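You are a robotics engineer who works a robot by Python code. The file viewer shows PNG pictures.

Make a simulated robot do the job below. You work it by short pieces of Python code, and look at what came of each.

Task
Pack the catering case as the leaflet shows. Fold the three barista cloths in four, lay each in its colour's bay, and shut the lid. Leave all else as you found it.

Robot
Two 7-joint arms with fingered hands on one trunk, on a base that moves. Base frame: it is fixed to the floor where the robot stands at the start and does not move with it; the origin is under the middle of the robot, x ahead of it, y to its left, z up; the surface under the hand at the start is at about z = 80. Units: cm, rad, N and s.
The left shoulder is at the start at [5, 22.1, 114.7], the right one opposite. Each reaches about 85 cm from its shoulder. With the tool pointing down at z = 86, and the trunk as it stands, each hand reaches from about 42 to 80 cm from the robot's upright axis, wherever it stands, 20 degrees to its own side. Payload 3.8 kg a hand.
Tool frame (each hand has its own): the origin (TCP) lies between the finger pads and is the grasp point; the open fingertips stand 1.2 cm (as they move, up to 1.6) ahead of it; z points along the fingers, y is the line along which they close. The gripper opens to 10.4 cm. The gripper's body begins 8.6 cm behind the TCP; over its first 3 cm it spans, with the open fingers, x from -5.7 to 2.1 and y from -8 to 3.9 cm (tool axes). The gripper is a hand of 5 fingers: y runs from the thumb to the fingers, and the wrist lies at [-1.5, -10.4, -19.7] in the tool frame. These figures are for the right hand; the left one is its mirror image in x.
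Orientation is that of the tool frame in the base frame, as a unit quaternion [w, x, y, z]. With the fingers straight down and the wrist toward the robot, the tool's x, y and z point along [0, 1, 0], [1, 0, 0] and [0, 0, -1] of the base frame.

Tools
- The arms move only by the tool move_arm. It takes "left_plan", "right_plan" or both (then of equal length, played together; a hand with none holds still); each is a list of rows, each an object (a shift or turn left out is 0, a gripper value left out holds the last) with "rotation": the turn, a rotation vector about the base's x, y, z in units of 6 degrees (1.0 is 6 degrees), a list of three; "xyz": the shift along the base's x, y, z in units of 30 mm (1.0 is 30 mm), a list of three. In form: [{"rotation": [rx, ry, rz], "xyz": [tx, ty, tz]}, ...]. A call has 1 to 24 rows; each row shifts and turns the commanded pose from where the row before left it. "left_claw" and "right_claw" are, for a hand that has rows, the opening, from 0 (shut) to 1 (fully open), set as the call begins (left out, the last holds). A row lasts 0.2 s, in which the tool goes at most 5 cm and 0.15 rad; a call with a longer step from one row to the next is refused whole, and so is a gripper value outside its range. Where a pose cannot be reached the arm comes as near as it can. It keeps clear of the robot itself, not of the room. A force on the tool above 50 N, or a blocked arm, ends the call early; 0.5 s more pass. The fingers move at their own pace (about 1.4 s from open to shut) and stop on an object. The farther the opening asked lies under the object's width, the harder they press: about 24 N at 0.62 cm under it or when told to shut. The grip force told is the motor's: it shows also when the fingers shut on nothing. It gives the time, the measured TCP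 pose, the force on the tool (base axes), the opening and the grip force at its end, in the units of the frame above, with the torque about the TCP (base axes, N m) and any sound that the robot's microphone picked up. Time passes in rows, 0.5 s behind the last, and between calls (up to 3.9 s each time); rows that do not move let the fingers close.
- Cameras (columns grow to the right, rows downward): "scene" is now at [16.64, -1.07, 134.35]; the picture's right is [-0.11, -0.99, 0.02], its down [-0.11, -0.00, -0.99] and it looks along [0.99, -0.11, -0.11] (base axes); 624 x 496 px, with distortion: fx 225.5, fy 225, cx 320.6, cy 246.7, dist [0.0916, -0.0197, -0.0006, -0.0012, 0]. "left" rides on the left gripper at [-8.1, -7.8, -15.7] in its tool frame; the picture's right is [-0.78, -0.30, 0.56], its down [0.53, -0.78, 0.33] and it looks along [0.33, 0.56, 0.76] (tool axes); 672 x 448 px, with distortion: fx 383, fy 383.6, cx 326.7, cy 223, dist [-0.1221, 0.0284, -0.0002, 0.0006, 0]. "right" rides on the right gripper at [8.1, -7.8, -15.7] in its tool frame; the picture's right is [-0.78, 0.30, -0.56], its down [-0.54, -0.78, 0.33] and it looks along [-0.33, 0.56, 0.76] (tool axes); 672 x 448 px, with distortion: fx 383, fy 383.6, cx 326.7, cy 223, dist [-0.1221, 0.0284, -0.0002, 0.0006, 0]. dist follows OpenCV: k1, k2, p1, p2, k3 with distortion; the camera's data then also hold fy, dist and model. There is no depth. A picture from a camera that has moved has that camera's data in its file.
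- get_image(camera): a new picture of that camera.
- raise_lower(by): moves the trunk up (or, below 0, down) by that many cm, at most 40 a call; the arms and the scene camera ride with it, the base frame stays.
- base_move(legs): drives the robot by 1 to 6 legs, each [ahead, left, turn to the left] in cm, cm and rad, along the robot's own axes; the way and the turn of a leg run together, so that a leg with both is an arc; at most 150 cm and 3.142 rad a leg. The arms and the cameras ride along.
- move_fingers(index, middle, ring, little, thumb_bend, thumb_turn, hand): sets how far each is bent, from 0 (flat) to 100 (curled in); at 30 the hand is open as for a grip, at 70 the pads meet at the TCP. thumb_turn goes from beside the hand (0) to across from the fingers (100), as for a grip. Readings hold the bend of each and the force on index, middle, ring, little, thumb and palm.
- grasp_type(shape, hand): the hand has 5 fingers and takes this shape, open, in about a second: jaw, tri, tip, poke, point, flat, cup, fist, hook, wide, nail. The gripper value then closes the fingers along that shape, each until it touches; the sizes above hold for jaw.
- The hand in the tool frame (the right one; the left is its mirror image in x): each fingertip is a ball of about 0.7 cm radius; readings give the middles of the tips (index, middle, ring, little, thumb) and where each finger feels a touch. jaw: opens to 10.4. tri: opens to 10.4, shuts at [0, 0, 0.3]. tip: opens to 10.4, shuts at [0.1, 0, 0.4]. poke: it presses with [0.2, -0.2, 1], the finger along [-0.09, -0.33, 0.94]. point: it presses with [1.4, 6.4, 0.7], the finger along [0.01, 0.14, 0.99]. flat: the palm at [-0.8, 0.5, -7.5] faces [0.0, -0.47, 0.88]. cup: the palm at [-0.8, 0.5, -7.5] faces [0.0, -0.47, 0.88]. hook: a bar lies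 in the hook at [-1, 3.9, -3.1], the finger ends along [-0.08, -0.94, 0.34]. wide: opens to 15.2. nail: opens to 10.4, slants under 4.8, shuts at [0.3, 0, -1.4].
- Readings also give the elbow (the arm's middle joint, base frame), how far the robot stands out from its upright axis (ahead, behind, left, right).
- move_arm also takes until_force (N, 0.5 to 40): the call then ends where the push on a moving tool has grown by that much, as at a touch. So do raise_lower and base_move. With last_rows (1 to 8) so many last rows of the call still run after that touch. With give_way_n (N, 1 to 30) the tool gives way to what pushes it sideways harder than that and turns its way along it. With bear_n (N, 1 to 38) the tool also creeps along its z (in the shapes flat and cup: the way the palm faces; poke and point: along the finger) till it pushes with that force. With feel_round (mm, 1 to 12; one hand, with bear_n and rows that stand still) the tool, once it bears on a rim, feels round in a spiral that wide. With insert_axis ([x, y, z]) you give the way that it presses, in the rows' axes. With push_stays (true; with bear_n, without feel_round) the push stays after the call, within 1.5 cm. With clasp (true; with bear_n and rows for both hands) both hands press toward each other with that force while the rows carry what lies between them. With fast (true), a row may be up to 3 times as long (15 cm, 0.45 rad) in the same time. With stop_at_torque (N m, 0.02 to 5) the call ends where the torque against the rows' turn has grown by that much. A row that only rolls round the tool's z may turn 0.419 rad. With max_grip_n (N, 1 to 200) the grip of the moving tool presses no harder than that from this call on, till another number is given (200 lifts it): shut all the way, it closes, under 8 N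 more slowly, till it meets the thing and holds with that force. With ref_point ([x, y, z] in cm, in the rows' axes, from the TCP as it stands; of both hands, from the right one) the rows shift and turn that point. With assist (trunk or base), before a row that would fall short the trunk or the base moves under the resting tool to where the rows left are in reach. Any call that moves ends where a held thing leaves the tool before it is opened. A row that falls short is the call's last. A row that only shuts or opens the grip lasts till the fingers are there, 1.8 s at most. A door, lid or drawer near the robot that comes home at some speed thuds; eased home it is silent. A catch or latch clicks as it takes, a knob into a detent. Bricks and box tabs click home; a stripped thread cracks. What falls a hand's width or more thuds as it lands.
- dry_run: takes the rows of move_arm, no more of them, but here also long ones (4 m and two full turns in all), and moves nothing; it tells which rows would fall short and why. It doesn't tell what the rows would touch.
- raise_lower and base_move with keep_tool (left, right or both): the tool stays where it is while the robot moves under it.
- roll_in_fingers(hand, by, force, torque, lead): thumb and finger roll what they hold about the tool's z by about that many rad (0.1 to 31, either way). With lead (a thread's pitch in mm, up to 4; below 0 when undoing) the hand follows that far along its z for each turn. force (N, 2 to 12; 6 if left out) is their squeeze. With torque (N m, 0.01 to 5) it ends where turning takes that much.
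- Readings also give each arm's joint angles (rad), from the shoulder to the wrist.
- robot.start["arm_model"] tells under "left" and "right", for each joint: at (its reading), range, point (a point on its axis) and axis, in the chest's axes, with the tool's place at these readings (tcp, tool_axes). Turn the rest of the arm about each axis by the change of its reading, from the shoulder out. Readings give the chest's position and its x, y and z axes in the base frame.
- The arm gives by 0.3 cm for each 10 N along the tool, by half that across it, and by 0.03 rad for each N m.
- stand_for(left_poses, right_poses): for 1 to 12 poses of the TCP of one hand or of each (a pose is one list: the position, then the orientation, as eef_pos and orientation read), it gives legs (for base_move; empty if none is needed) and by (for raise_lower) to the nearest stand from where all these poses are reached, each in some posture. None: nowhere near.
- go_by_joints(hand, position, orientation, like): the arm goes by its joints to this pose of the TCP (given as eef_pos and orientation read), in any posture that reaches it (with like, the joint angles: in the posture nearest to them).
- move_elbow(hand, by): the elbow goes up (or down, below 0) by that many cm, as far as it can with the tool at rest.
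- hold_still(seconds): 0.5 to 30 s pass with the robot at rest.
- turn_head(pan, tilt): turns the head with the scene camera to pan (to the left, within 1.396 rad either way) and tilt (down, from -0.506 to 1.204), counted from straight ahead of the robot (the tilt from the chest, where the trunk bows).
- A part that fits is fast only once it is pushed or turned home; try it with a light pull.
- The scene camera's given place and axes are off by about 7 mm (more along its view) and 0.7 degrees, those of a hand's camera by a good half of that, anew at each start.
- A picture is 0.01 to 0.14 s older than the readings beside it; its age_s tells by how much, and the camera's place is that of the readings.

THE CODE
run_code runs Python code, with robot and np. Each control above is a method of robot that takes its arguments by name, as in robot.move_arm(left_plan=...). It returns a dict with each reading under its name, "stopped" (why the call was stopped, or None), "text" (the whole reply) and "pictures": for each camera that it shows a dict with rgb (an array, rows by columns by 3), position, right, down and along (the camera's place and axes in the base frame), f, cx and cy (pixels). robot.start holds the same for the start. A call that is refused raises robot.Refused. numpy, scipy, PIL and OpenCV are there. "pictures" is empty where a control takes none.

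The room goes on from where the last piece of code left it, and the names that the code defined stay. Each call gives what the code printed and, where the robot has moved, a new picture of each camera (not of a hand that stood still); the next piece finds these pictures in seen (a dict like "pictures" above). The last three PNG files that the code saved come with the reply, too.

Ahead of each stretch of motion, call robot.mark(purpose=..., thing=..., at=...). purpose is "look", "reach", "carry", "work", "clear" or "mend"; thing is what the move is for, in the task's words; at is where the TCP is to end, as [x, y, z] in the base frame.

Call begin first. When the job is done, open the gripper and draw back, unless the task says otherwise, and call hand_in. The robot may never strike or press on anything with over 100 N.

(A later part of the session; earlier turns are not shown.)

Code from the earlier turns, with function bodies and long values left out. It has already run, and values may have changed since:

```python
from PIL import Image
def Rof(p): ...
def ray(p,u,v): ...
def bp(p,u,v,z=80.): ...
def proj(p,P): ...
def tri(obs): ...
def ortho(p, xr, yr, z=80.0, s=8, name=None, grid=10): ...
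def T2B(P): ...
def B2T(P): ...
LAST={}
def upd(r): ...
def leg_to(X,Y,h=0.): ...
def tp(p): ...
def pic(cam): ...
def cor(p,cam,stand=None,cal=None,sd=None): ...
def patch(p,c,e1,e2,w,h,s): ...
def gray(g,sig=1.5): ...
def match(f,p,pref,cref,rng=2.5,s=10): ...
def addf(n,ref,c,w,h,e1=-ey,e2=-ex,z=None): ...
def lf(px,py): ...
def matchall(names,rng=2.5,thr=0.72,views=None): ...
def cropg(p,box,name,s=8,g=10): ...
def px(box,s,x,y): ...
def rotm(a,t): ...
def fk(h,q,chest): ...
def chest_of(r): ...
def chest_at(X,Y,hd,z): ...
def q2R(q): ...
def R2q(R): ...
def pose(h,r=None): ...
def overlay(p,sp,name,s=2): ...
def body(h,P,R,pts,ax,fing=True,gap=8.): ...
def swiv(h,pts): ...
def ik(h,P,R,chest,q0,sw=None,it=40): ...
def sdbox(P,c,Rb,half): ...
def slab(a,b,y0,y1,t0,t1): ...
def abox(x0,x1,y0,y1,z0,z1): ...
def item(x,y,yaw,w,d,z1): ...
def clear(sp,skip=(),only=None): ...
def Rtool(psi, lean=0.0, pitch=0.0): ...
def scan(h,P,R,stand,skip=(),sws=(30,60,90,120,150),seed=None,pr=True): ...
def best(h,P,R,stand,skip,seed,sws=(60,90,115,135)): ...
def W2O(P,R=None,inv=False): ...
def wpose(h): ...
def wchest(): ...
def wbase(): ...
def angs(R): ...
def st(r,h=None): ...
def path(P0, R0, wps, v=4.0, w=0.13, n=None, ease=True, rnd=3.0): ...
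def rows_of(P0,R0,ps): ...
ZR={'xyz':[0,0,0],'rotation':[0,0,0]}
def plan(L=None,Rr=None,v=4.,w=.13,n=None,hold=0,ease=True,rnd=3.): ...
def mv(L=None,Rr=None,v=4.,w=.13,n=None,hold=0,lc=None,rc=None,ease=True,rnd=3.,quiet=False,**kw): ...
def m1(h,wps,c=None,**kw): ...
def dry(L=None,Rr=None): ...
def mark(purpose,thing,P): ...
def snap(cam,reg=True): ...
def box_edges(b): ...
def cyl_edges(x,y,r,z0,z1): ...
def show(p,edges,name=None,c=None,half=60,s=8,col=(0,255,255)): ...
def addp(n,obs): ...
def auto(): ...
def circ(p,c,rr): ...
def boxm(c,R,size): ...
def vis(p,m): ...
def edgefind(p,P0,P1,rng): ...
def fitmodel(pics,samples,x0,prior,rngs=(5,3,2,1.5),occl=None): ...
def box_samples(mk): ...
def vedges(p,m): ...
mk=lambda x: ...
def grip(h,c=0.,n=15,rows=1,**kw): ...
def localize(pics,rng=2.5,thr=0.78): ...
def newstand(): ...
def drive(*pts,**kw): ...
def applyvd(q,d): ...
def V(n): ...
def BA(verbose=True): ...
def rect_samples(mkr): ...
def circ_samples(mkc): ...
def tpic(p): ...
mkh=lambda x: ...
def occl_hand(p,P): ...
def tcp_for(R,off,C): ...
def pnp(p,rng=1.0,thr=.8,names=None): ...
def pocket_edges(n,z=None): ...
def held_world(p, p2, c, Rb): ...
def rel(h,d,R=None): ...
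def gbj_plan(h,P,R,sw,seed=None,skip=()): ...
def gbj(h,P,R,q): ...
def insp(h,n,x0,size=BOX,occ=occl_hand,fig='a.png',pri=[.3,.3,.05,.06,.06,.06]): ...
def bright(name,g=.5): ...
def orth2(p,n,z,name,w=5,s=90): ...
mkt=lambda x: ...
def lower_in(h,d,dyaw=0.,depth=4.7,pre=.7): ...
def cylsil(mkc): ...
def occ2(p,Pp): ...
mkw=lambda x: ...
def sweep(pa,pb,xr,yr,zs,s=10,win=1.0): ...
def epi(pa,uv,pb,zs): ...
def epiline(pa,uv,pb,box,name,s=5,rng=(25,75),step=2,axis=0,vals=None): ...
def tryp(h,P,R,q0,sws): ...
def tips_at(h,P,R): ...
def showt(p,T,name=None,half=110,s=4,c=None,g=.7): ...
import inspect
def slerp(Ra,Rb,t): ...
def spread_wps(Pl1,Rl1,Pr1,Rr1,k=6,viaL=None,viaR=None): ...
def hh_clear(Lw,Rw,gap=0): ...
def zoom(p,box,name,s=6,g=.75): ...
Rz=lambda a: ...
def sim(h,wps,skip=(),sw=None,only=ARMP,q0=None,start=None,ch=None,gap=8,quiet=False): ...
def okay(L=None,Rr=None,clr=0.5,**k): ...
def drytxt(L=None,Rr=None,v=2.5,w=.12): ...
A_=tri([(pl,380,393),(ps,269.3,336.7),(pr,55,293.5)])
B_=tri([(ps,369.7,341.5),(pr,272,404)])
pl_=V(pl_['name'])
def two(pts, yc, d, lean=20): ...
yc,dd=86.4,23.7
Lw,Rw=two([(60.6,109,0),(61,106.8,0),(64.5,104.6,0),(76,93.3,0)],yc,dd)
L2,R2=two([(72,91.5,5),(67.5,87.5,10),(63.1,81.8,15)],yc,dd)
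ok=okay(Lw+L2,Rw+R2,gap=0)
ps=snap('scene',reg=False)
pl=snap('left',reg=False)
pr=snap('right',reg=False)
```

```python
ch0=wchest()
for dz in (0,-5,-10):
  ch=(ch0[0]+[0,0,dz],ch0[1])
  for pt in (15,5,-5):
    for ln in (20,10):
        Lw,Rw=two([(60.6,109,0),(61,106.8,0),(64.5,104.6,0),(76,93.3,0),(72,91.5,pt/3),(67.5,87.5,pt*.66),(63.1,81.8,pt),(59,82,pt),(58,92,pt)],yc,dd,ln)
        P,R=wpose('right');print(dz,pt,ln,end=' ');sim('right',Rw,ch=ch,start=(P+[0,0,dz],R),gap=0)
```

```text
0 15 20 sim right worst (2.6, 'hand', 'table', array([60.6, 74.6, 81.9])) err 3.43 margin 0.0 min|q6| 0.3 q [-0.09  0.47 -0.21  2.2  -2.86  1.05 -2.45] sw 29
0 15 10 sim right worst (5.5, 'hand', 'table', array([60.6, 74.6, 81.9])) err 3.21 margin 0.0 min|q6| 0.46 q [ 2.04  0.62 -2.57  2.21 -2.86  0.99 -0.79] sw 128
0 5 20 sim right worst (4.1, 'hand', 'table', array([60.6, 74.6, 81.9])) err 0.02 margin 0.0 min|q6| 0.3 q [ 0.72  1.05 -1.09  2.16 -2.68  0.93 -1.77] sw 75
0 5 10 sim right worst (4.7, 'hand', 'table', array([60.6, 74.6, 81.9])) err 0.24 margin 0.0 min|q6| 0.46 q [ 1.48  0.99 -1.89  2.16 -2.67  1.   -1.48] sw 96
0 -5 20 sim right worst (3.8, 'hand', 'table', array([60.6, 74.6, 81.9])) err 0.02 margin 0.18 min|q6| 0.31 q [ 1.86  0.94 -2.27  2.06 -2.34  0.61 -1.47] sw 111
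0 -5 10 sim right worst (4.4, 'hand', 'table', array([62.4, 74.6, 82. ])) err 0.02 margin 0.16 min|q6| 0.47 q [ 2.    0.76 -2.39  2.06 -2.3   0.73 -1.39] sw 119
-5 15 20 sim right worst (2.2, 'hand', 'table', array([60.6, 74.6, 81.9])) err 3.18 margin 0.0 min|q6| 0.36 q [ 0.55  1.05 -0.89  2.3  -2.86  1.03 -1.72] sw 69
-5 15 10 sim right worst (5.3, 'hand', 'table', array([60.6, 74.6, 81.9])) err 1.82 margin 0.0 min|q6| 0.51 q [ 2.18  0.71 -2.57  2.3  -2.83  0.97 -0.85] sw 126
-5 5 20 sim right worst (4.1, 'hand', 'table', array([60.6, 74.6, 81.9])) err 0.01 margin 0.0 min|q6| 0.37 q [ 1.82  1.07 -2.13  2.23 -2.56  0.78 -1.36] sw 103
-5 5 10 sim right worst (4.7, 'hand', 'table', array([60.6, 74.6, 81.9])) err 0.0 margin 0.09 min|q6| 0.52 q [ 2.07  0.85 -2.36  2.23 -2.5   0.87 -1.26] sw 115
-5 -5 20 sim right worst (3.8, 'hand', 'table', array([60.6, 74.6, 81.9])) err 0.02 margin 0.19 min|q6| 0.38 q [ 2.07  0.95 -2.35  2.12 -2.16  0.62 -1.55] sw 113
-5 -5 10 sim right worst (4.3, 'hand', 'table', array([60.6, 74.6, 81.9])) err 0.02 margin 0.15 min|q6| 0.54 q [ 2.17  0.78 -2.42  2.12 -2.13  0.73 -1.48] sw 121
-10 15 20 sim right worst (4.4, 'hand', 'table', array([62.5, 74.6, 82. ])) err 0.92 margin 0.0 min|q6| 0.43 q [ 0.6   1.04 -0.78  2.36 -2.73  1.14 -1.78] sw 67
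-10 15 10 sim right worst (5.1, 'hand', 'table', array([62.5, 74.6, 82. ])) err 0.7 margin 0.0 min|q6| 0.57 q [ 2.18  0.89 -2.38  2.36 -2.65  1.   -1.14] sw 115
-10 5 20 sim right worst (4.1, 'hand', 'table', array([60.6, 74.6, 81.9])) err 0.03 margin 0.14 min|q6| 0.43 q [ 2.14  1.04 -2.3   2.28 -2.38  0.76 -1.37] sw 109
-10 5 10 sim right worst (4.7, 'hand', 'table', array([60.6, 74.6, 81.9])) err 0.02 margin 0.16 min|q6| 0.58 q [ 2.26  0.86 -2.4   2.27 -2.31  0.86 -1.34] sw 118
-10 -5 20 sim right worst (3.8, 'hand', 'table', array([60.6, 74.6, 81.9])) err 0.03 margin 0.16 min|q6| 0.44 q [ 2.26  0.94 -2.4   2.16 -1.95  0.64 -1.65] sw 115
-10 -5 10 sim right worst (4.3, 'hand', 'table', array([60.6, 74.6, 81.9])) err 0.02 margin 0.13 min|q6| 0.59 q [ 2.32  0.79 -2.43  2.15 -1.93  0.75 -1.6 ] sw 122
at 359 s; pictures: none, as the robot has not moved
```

```python
mark('work','blue cloth: lay down its lower half',[76,98,93.3])
r=upd(robot.raise_lower(by=-5));st(r)
Lw,Rw=two([(60.8,108.3,0),(61.1,106.8,0),(64.5,104.6,0),(76,93.3,0)],yc,dd)
L2,R2=two([(72,91.5,0),(67.5,87.5,0),(63.1,81.8,0)],yc,dd)
if okay(Lw+L2,Rw+R2,gap=0):
    r=mv(L=Lw,Rr=Rw,v=1.6,w=.1,rnd=2.)
ps=snap('scene',reg=False);pl=snap('left',reg=False);pr=snap('right',reg=False)
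zoom(ps,(240,270,410,400),'s.png',7)
```

```text
t 360.2 stopped: None | base [12.36 86.56 -0.  ] chest [ 11.8  86.3 119.8]
  left [ 65.7   98.94 109.04] [ 1.  20.   0.2] F [-0.2 -0.6 -0.4] gap 0.0 grip 19.6 ff [0.0, 0.0, 0.1, 0.1, 0.0, 0.0] 
     q [ 1.13  0.76 -0.7   1.93  1.01 -1.49  0.97] sw 57 clr (23.5, 'elbow', 'table')
  right [ 66.17  76.98 109.12] [  1.3 -20.2   0. ] F [-0.1 -0.6 -0.2] gap 0.0 grip 19.7 ff [0.1, 0.0, 0.0, 0.0, 0.0, 0.1] 
     q [ 1.8   0.93 -1.51  1.91 -1.83  1.1  -1.97] sw 89 clr (20.9, 'hand', 'leaflet')
  > stops so far: 1
sim left worst (3.9, 'hand', 'table', array([63.1, 98.2, 81.8])) err 0.02 margin 0.4 min|q6| 0.91 q [ 0.61  0.8  -0.88  1.85  0.6  -0.91  1.01] sw 62
sim right worst (3.9, 'hand', 'table', array([63.1, 74.6, 81.8])) err 0.0 margin 0.32 min|q6| 0.68 q [ 1.29  0.96 -1.71  1.87 -2.54  0.68 -1.64] sw 93
t 365.5 stopped: None | base [12.36 86.56 -0.  ] chest [ 11.9  86.2 119.8]
  left [76.12 98.16 93.28] [ 0.1 19.8 -0.1] F [ 0.6 -0.6 -0.4] gap 0.0 grip 19.8 ff [0.0, 0.1, 0.0, 0.0, 0.1, 0.0] 
     q [ 1.02  0.56 -0.84  1.43  0.85 -1.09  0.73] sw 55 clr (15.4, 'hand', 'table')
  right [76.12 74.38 93.16] [  0.1 -20.1  -0.1] F [ 0.2 -0.1  0.2] gap 0.0 grip 19.7 ff [0.0, 0.0, 0.0, 0.0, 0.1, 0.1] 
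     q [ 1.54  0.75 -1.63  1.46 -1.94  0.74 -2.15] sw 92 clr (10.6, 'fore', 'leaflet')
  > left joints allow a turn about the tool's z of: [1.396, -1.571]
  > right joints allow a turn about the tool's z of: [1.745, -0.349]
  > stops so far: 1
at 366 s; pictures: scene, right, left, s.png
```

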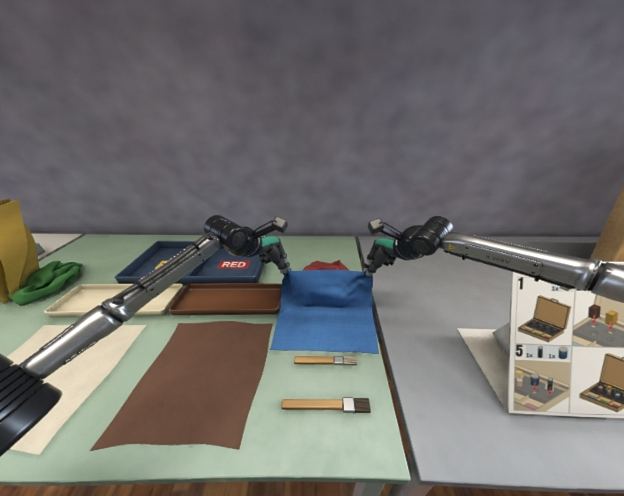

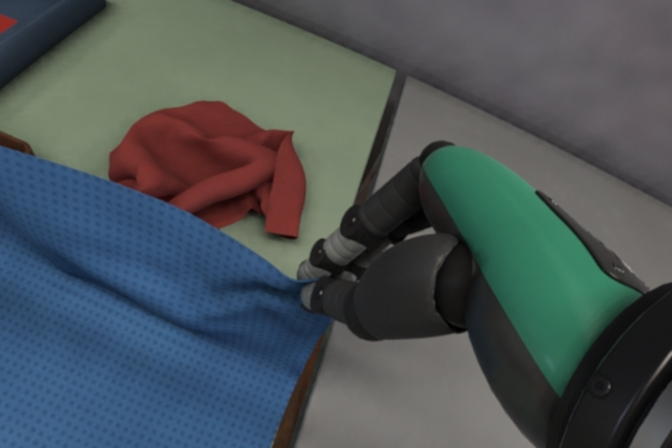

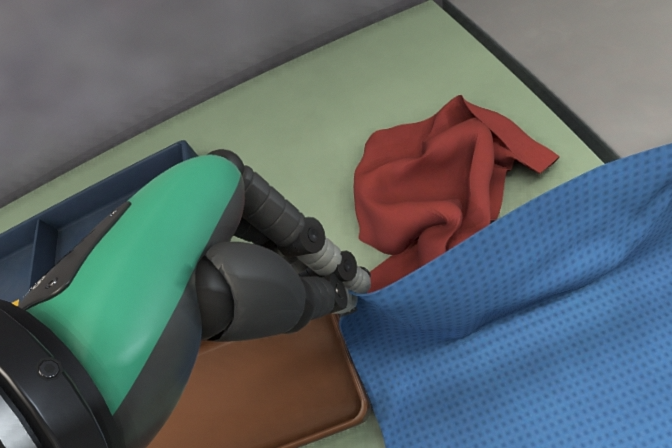

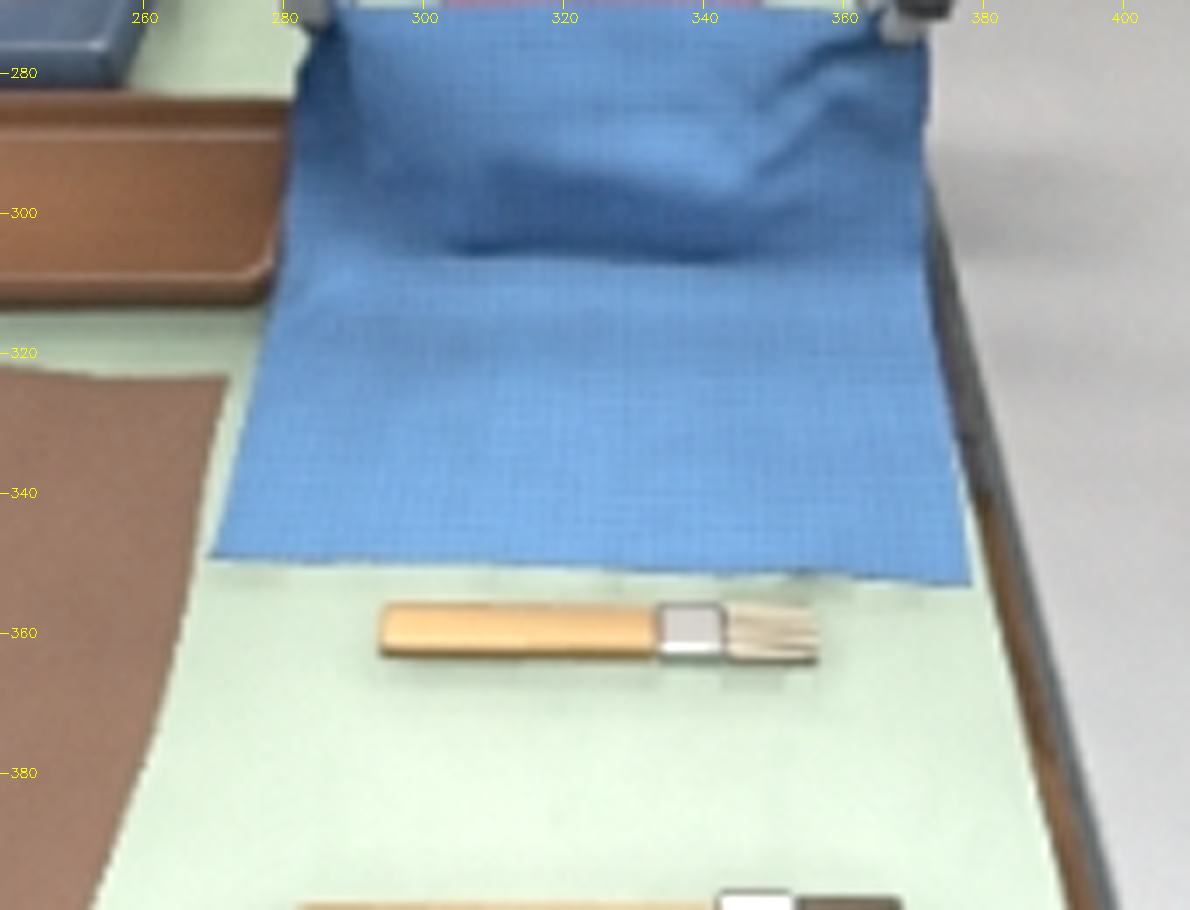

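```python
cl=bp(ps,269.5,349,80.2);cr=bp(ps,378,353.2,80.2);print(cl,cr,np.linalg.norm(cl-cr))
ortho(ps,(55,82),(66,106),80.2,28,'a.png',5)
a=zoom(pl,(300,240,420,360),'l.png',6);b=zoom(pr,(250,240,370,360),'l.png',6);Image.fromarray(np.hstack([a,b])).save('l.png')
print(LAST['left_fingertips'],LAST['right_fingertips'])
```

```text
[60.57 99.84 80.2 ] [60.1  72.77 80.2 ] 27.07830971824886
[[-1.09, -0.04, 0.23], [0.8, 0.2, 0.48], [2.49, -0.45, -6.57], [3.68, -0.62, -7.14], [-0.06, -0.3, 0.42]] [[0.81, 0.28, 0.38], [-0.83, 0.11, 0.36], [-2.49, -0.38, -6.54], [-3.72, -0.68, -6.98], [-0.02, -0.63, 0.39]]
at 366 s; pictures: a.png, l.png
```

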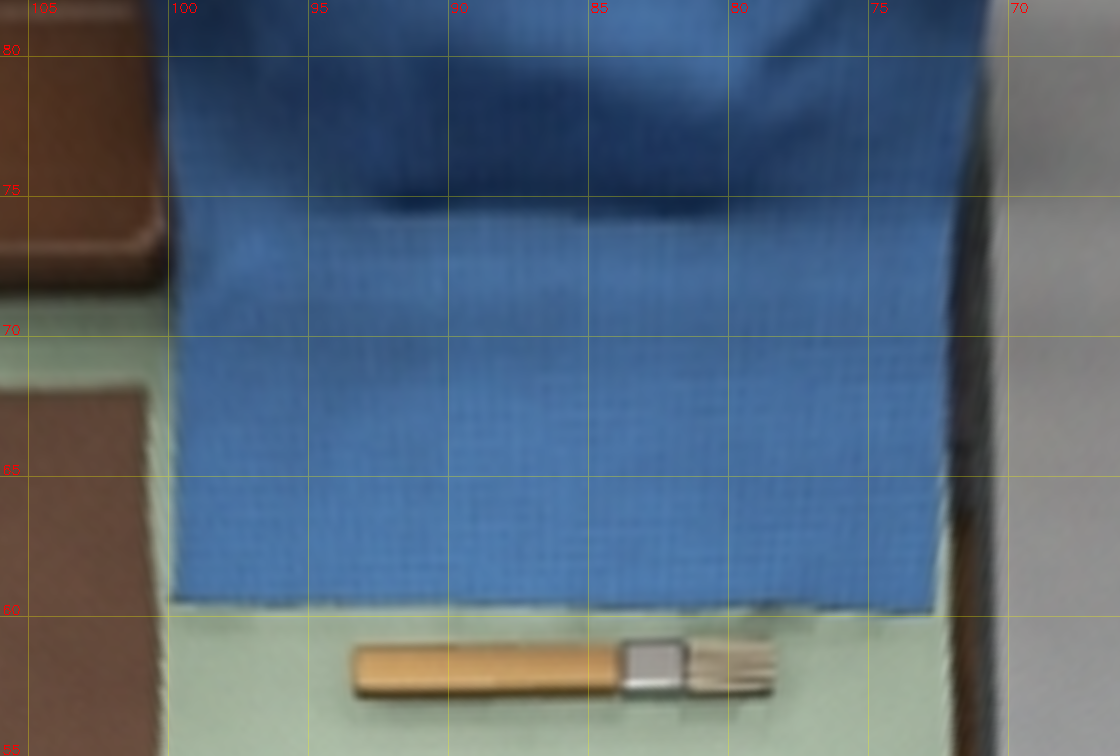

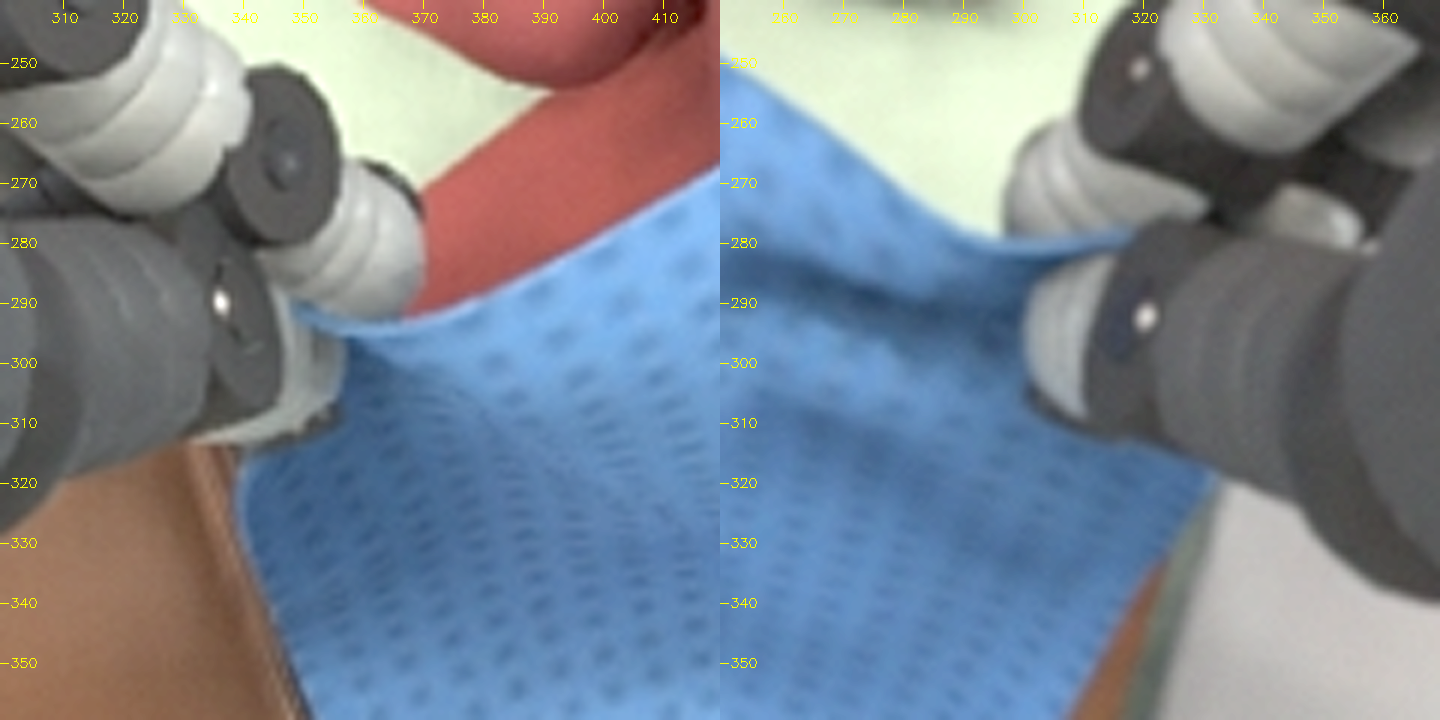

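```python
pts=[(71.5,92.3),(66.5,88.7),(62.8,84.5),(61.45,81.9)]
Lw=[(np.array([x,98.2+.55*(i+1)/4,z]),Rtool(0,-20)) for i,(x,z) in enumerate(pts)]
Rw=[(np.array([x,74.45,z]),Rtool(0,20)) for i,(x,z) in enumerate(pts)]
if okay(Lw,Rw,gap=0):
    mark('work','blue cloth: first fold',Lw[-1][0])
    r=mv(L=Lw,Rr=Rw,v=1.6,w=.1,rnd=2.)
ps=snap('scene',reg=False);pl=snap('left',reg=False);pr=snap('right',reg=False)
zoom(ps,(240,270,410,380),'s.png',8)
a=zoom(pl,(270,200,470,400),'l.png',4);b=zoom(pr,(200,200,400,400),'l.png',4);Image.fromarray(np.hstack([a,b])).save('l.png')
```

```text
sim left worst (4.0, 'hand', 'table', array([61.4, 98.8, 81.9])) err 0.0 margin 0.59 min|q6| 0.91 q [ 0.57  0.85 -0.87  1.92  0.58 -0.91  1.04] sw 63
sim right worst (4.0, 'hand', 'table', array([61.4, 74.4, 81.9])) err 0.0 margin 0.28 min|q6| 0.7 q [ 1.28  1.   -1.72  1.94 -2.58  0.7  -1.6 ] sw 93
t 369.2 stopped: None | base [12.36 86.56 -0.  ] chest [ 11.9  86.4 119.6]
  left [61.42 98.67 81.87] [ 0.1 19.7  0. ] F [0.1 0.3 0.7] gap 0.0 grip 19.8 ff [0.0, 0.0, 0.1, 0.1, 0.0, 0.0] 
     q [ 0.57  0.85 -0.87  1.93  0.57 -0.92  1.05] sw 63 clr (3.9, 'hand', 'table')
  right [61.37 74.48 81.84] [ -0.  -20.1  -0.1] F [0.7 0.7 0.4] gap 0.0 grip 20.1 ff [0.0, 0.0, 0.0, 0.1, 0.0, 0.0] 
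     q [ 1.29  1.   -1.73  1.95 -2.58  0.7  -1.6 ] sw 93 clr (3.9, 'hand', 'table')
  > left joints allow a turn about the tool's z of: [0.524, -2.269]
  > right joints allow a turn about the tool's z of: [5.585, -0.524]
  > stops so far: 1
at 370 s; pictures: scene, right, left, s.png, l.png
```

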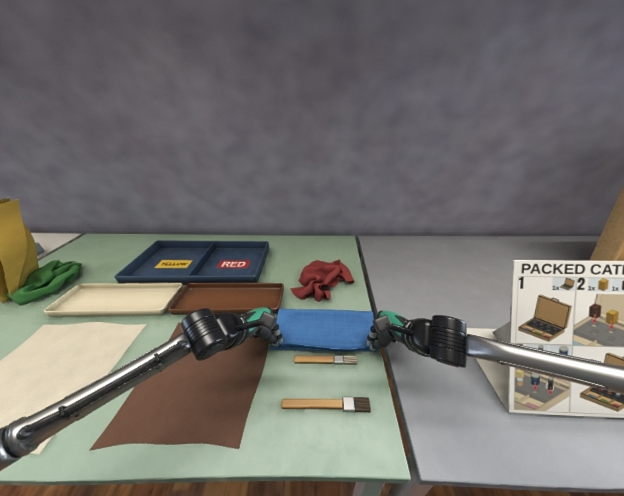

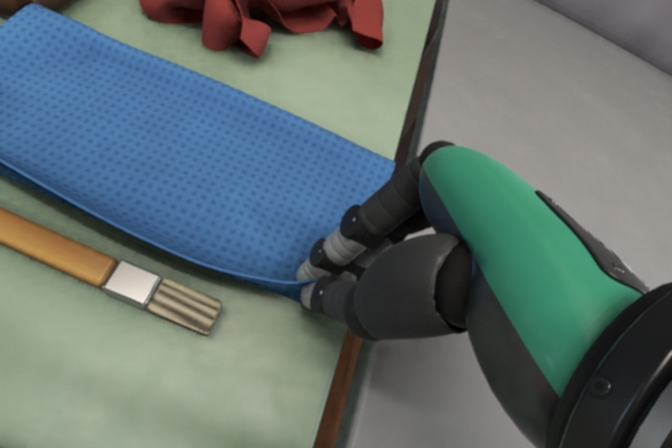

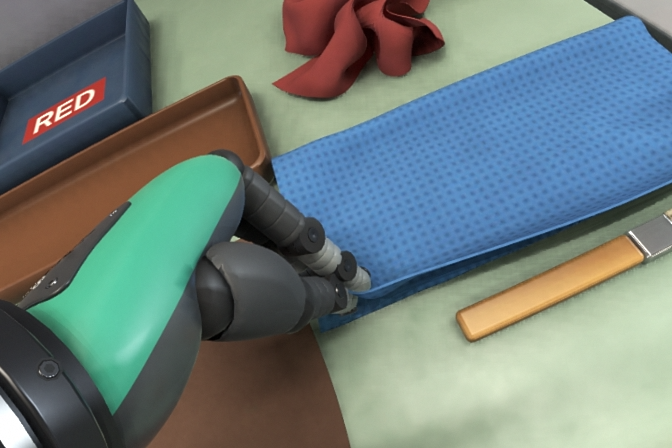

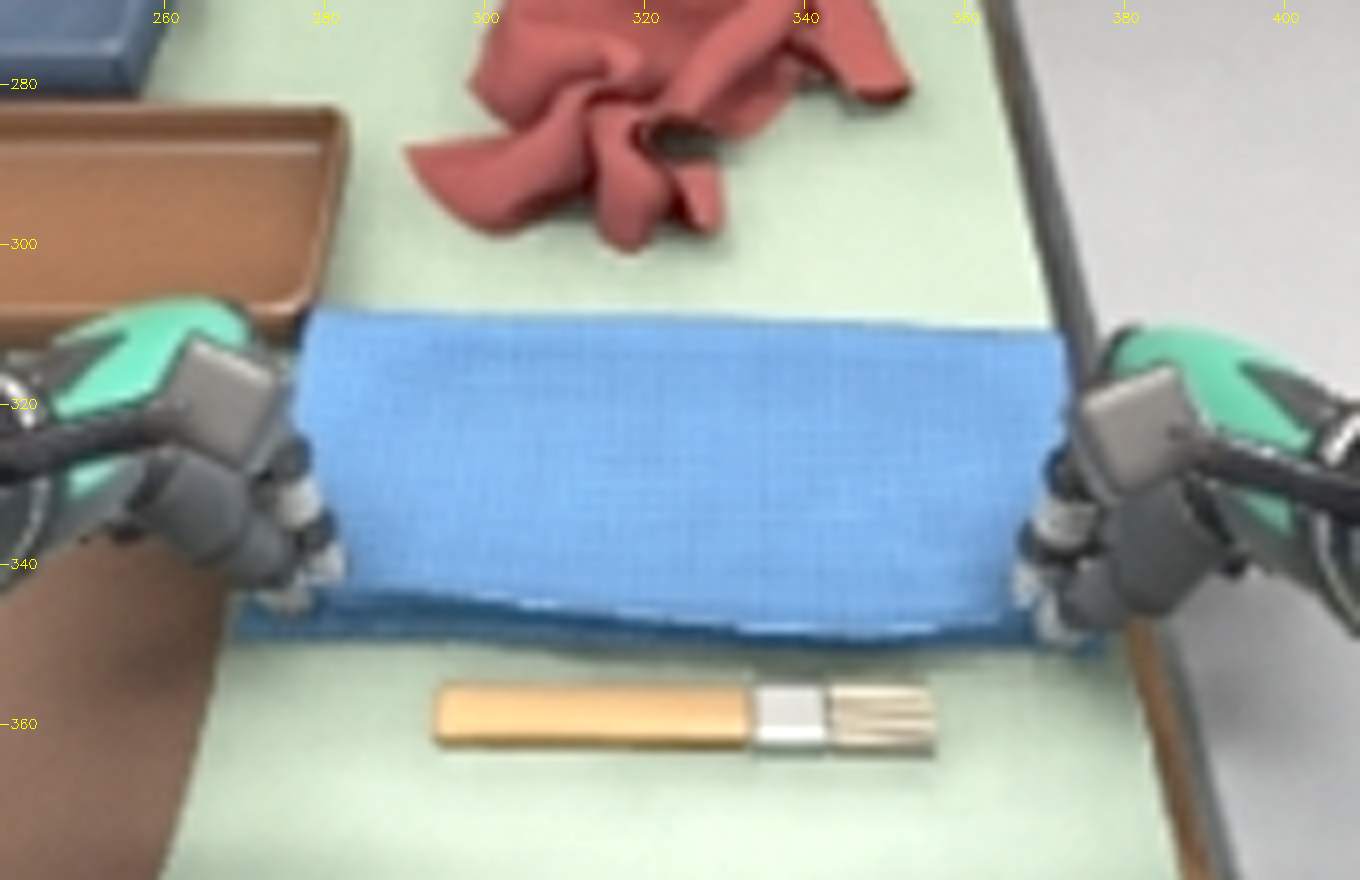

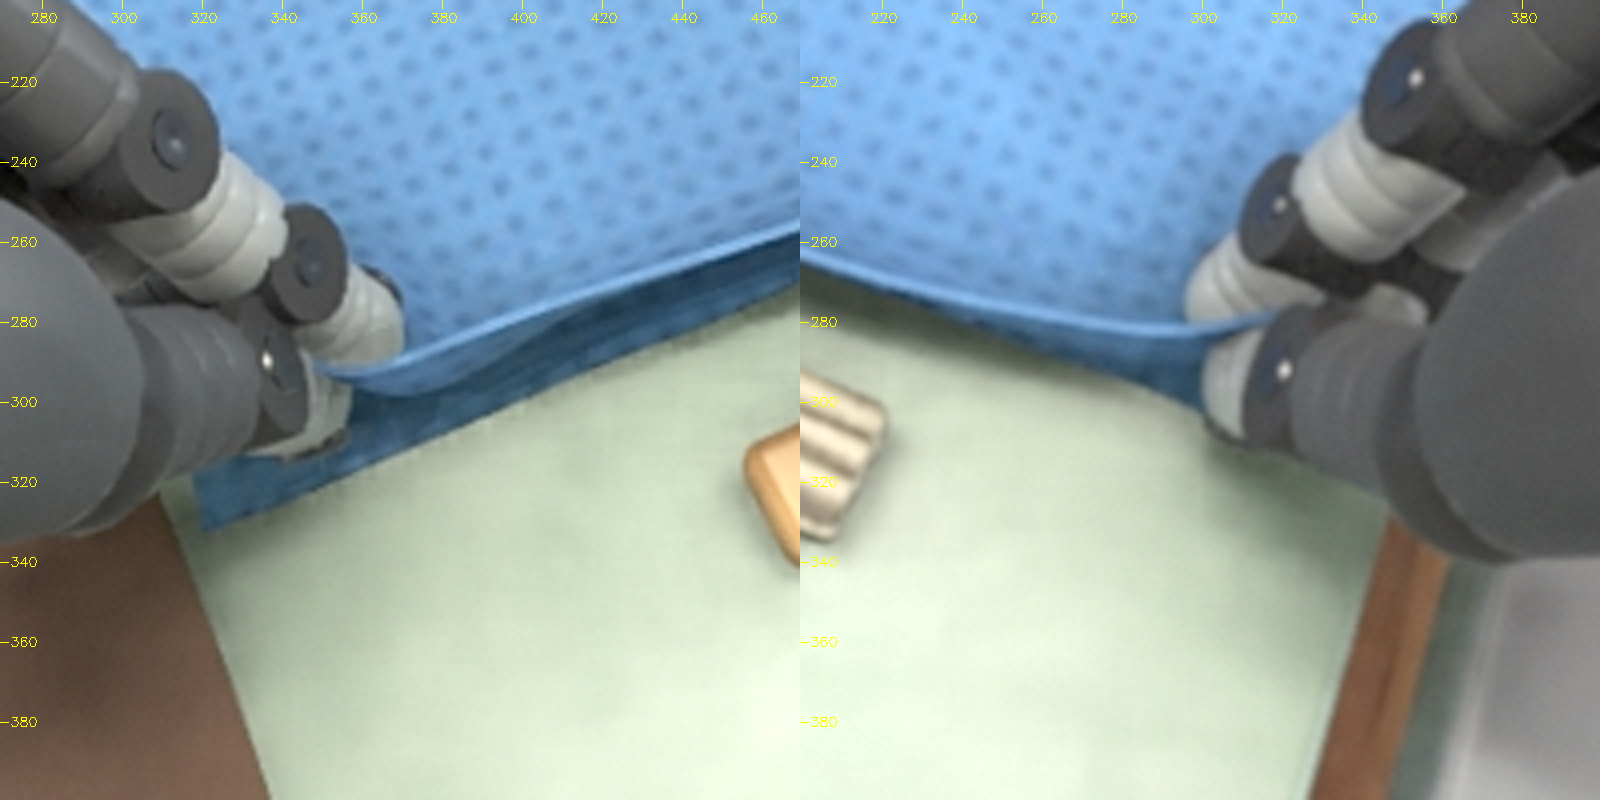

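```python
print(tri([(ps,278,309),(pl,273,160),(pr,30,5)]), tri([(ps,372,312),(pr,395,163),(pl,632,17)]))
for u,v in((290,343.2),(310,345),(330,347.3),(345,348.3),(360,347)):
    print([np.round(bp(ps,u,v,z),1).tolist() for z in(81,81.5,82,82.5)])
a=ortho(pl,(56,78),(70,103),80.3,30,None,5);b=ortho(pr,(56,78),(70,103),80.3,30,None,5);Image.fromarray(np.vstack([a,b])).save('a.png')
```

```text
(array([71.54, 99.44, 82.  ]), [array([ 0.5, -0.2]), array([-0.9,  2.6]), array([-0.1, -1.3])]) (array([72.1 , 72.29, 80.83]), [array([-0.1, -0.2]), array([0.2, 0.4]), array([0.4, 0.6])])
[[61.5, 94.8, 81.0], [61.2, 94.7, 81.5], [60.9, 94.6, 82.0], [60.5, 94.5, 82.5]]
[[61.1, 89.7, 81.0], [60.8, 89.6, 81.5], [60.5, 89.6, 82.0], [60.1, 89.6, 82.5]]
[[60.6, 84.6, 81.0], [60.3, 84.7, 81.5], [60.0, 84.7, 82.0], [59.7, 84.7, 82.5]]
[[60.4, 80.9, 81.0], [60.1, 81.0, 81.5], [59.8, 81.0, 82.0], [59.5, 81.1, 82.5]]
[[60.9, 77.2, 81.0], [60.6, 77.2, 81.5], [60.3, 77.3, 82.0], [59.9, 77.4, 82.5]]
at 370 s; pictures: a.png
```

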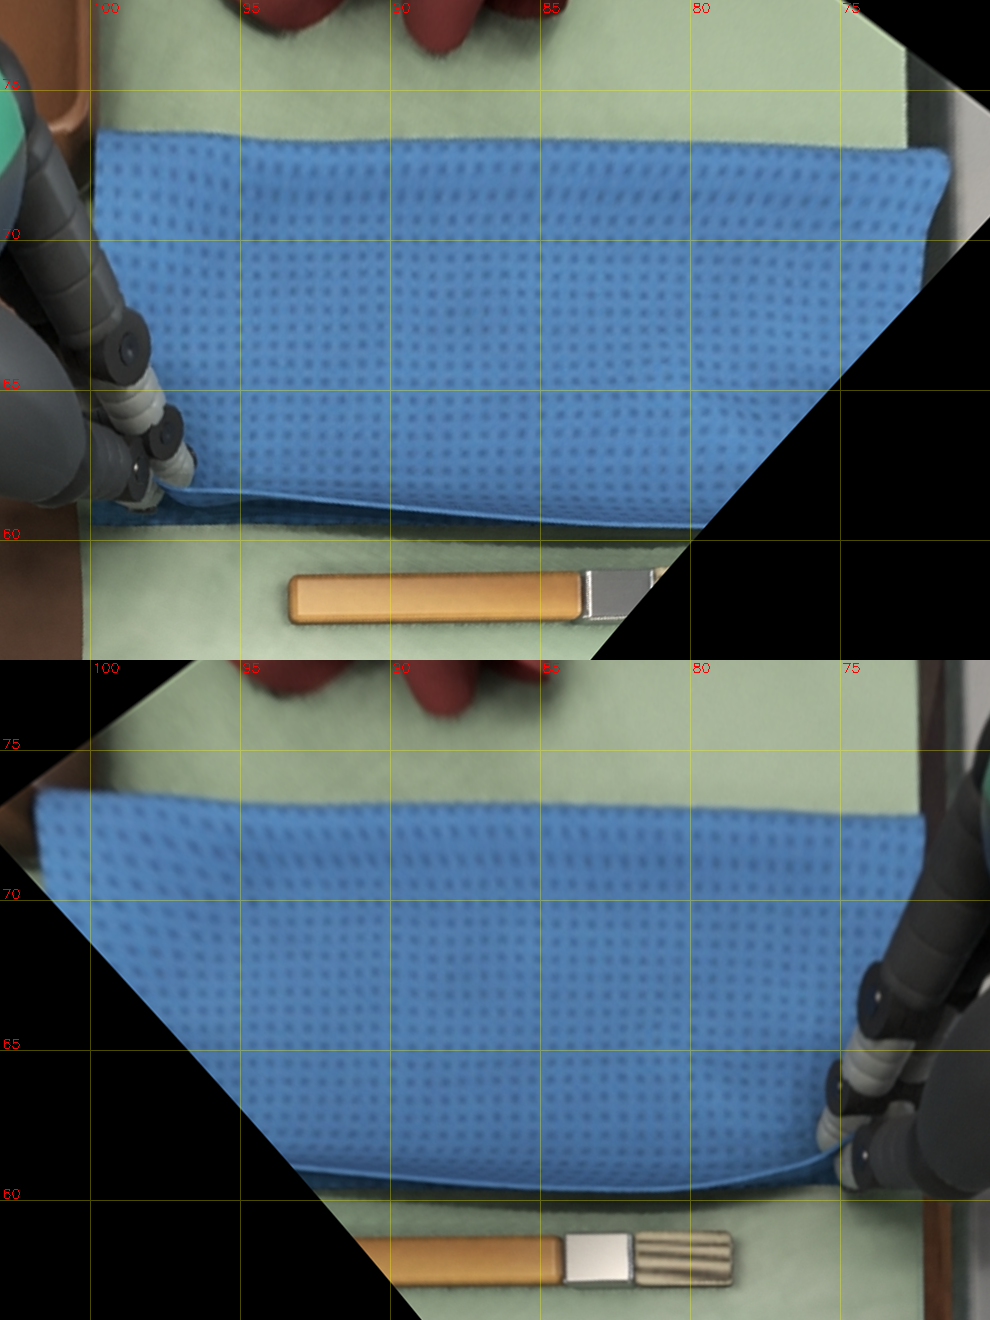

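```python
PL,RL=wpose('left');PR,RR=wpose('right')
Lw=[(PL+[0,0.3,3.0],RL),(np.array([63.5,95,91.]),Rtool(-45,-10)),(np.array([66.4,88.,90.]),Rtool(-90,0))]
Rw=[(PR+[0,-0.3,3.0],RR),(np.array([59,70,93.]),Rtool(0,20)),(np.array([55,66,100.]),Rtool(0,20))]
hh_clear(Lw,Rw,3)
if okay(Lw,Rw,gap=3):
    mark('clear','blue cloth',PL+[0,0,3])
    r=robot.move_arm(left_plan=[ZR],right_plan=[ZR],left_claw=.36,right_claw=.36);upd(r)
    mark('reach','middle of the half-folded blue cloth',[66.4,86.2,81])
    r=mv(L=Lw,Rr=Rw,v=2.5,w=.13)
ps=snap('scene',reg=False);pl=snap('left',reg=False);pr=snap('right',reg=False)
zoom(ps,(240,270,410,380),'s.png',8)
a=ortho(pl,(56,78),(68,104),80.4,30,None,5);b=ortho(pr,(56,78),(68,104),80.4,30,None,5);Image.fromarray(np.vstack([a,b])).save('a.png')
```

```text
hand-hand (np.float64(14.8), 'cam', 'cam', 0) dist 24.3 26.7
sim left worst (5.8, 'hand', 'table', array([61.4, 98.8, 83.8])) err 0.0 margin 0.54 min|q6| 0.96 q [ 1.16  0.37 -1.03  1.23  1.52 -1.3  -0.93] sw 59
sim right worst (5.8, 'hand', 'table', array([61.3, 74.3, 83.8])) err 0.0 margin 0.15 min|q6| 0.72 q [ 1.64  1.53 -1.59  2.36 -1.95  0.89 -2.05] sw 91
t 375.7 stopped: None | base [12.36 86.56  0.  ] chest [ 11.9  86.3 119.7]
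  left [66.36 88.15 90.22] [-90.    0.5  -0.1] F [-0.4 -0.1 -0.1] gap 3.61 grip 0.0 ff [0.1, 0.0, 0.0, 0.0, 0.0, 0.2] 
     q [ 1.15  0.37 -1.02  1.23  1.51 -1.31 -0.93] sw 58 clr (13.1, 'hand', 'table')
  right [ 54.9   66.02 100.17] [ -0.5 -20.2  -0.1] F [-0.3  0.1 -0.4] gap 3.71 grip 0.0 ff [0.0, 0.0, 0.0, 0.1, 0.0, 0.1] 
     q [ 1.58  1.53 -1.53  2.37 -1.96  0.9  -2.04] sw 90 clr (10.2, 'hand', 'leaflet')
  > left joints allow a turn about the tool's z of: [0.698, -3.491]
  > right joints allow a turn about the tool's z of: [5.585, -0.524]
  > stops so far: 1
at 376 s; pictures: scene, right, left, s.png, a.png
```

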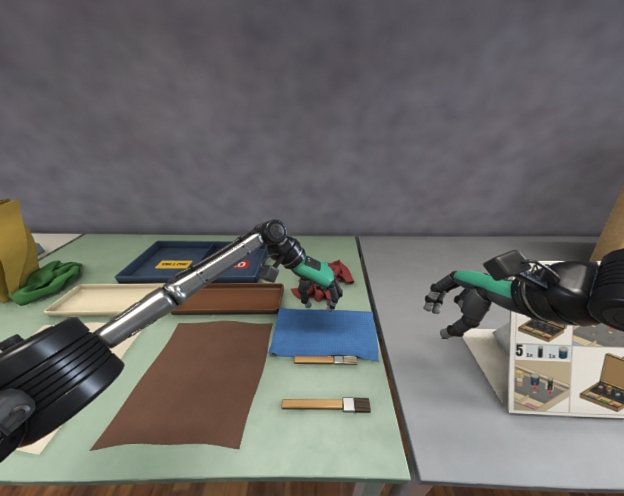

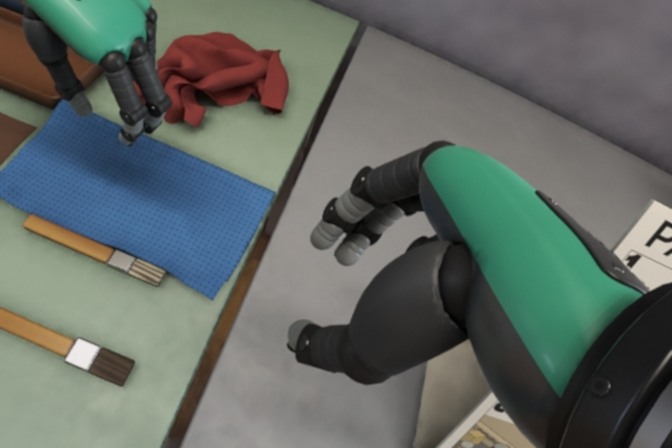

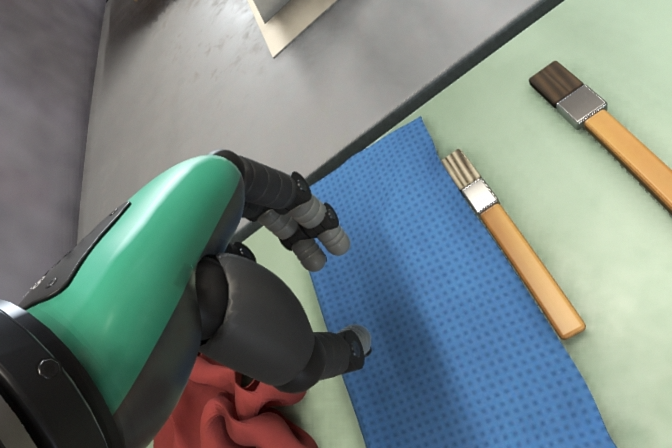

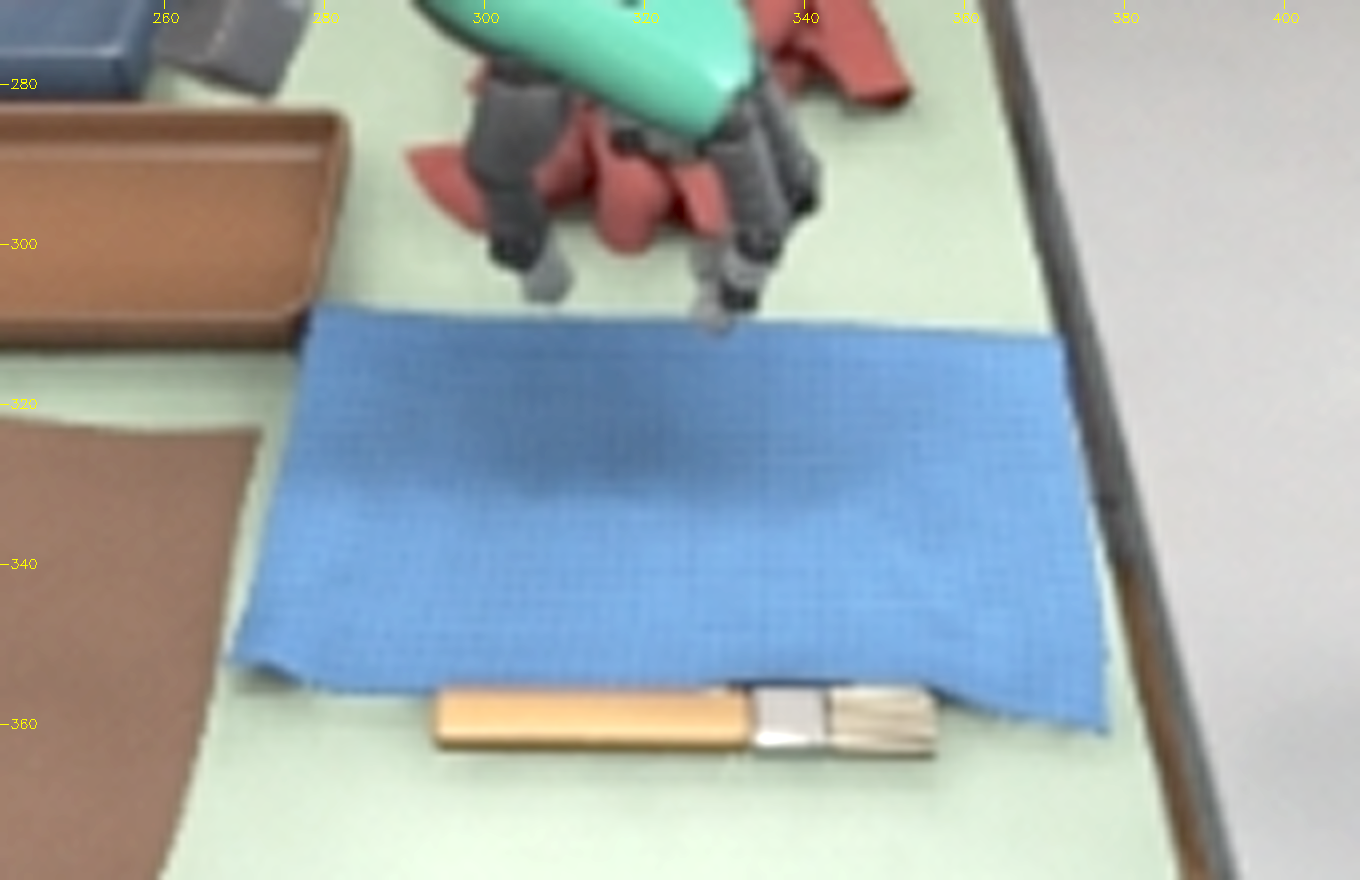

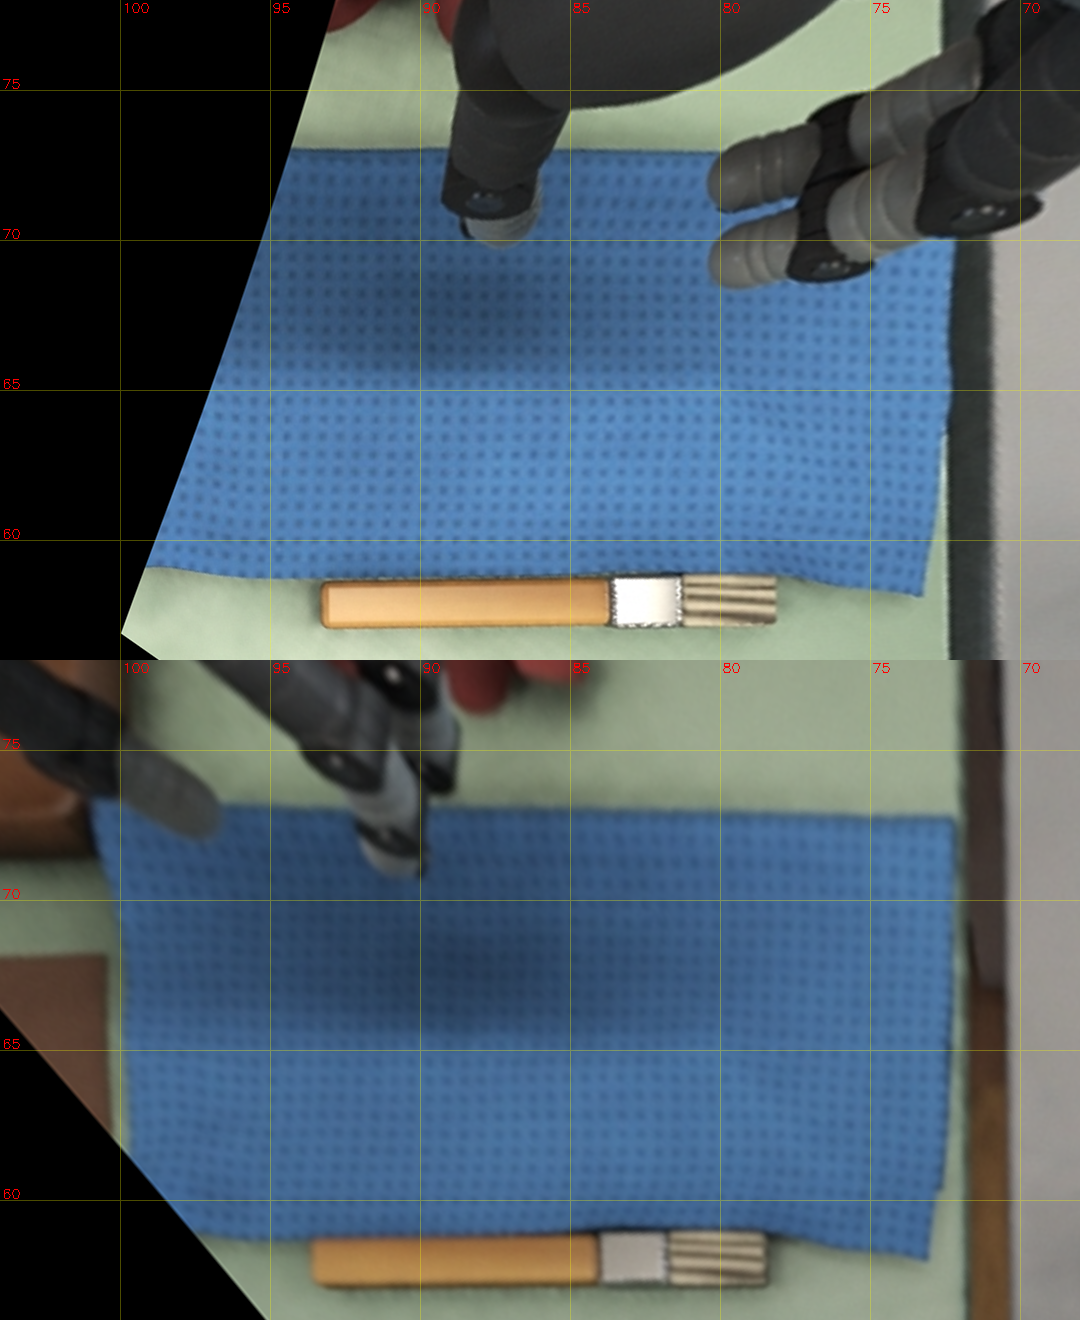

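```python
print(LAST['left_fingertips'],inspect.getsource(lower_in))
Rl=Rtool(-90,0);P0=np.array([65.2,86.15,82.8])
mark('reach','middle of the half-folded blue cloth',P0-[0,0,1.4])
r=m1('left',[(P0+[0,0,2.5],Rl),(P0,Rl)],c=.41,v=2.5)
r=m1('left',[(P0-[0,0,2.2],Rl)],v=.25,ease=False,until_force=2.5)
print(LAST['left_fingertips']);print(r['text'])
```

```text
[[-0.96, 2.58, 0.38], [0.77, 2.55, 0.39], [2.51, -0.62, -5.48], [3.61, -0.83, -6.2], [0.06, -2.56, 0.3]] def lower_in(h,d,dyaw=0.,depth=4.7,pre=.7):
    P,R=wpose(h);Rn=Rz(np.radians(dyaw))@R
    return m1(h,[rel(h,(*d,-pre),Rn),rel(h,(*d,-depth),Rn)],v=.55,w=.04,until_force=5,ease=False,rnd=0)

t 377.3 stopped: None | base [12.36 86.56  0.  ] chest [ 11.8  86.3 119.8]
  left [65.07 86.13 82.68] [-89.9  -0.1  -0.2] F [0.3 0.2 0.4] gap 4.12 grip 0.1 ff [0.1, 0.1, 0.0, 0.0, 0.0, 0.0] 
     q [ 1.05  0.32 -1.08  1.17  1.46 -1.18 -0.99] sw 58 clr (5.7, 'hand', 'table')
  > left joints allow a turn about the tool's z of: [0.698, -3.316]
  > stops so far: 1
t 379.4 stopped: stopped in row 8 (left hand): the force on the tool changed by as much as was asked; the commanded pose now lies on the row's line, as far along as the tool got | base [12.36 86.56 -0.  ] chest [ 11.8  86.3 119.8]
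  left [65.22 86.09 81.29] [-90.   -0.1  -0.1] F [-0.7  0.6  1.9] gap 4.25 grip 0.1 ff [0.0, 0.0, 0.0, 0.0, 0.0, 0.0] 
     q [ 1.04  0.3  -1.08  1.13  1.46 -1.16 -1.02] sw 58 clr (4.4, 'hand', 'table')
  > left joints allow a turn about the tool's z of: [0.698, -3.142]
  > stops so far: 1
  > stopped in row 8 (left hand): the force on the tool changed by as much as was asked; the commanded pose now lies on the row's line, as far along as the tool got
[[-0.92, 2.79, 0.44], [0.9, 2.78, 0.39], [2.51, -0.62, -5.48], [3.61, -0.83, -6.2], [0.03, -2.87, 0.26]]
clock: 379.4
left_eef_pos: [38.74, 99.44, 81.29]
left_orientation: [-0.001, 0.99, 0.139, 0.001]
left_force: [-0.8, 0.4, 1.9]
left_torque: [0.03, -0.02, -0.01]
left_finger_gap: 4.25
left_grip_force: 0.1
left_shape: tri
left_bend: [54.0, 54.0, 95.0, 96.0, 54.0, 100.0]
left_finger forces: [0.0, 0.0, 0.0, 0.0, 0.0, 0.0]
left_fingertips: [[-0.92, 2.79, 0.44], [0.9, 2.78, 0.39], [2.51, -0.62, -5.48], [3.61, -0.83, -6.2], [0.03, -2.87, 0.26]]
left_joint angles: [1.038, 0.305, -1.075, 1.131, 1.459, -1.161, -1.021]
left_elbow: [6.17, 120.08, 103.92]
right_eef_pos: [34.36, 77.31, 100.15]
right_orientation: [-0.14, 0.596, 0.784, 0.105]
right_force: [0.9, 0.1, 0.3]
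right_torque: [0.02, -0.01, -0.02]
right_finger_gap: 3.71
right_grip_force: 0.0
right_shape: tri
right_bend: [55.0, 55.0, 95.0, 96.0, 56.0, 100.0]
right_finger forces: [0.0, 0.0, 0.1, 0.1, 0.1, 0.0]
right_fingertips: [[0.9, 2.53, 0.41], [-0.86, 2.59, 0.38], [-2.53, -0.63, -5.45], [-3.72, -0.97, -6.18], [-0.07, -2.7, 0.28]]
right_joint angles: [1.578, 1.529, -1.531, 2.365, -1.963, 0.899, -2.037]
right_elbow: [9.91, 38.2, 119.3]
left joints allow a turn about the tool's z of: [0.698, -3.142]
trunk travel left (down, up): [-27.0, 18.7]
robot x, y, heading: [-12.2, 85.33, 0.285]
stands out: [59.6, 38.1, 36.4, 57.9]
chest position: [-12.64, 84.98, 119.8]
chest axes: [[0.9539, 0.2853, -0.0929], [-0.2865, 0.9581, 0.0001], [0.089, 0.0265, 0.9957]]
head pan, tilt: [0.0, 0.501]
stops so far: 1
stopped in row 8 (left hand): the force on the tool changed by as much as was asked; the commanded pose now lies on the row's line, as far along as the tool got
at 379 s; pictures: scene, left
```

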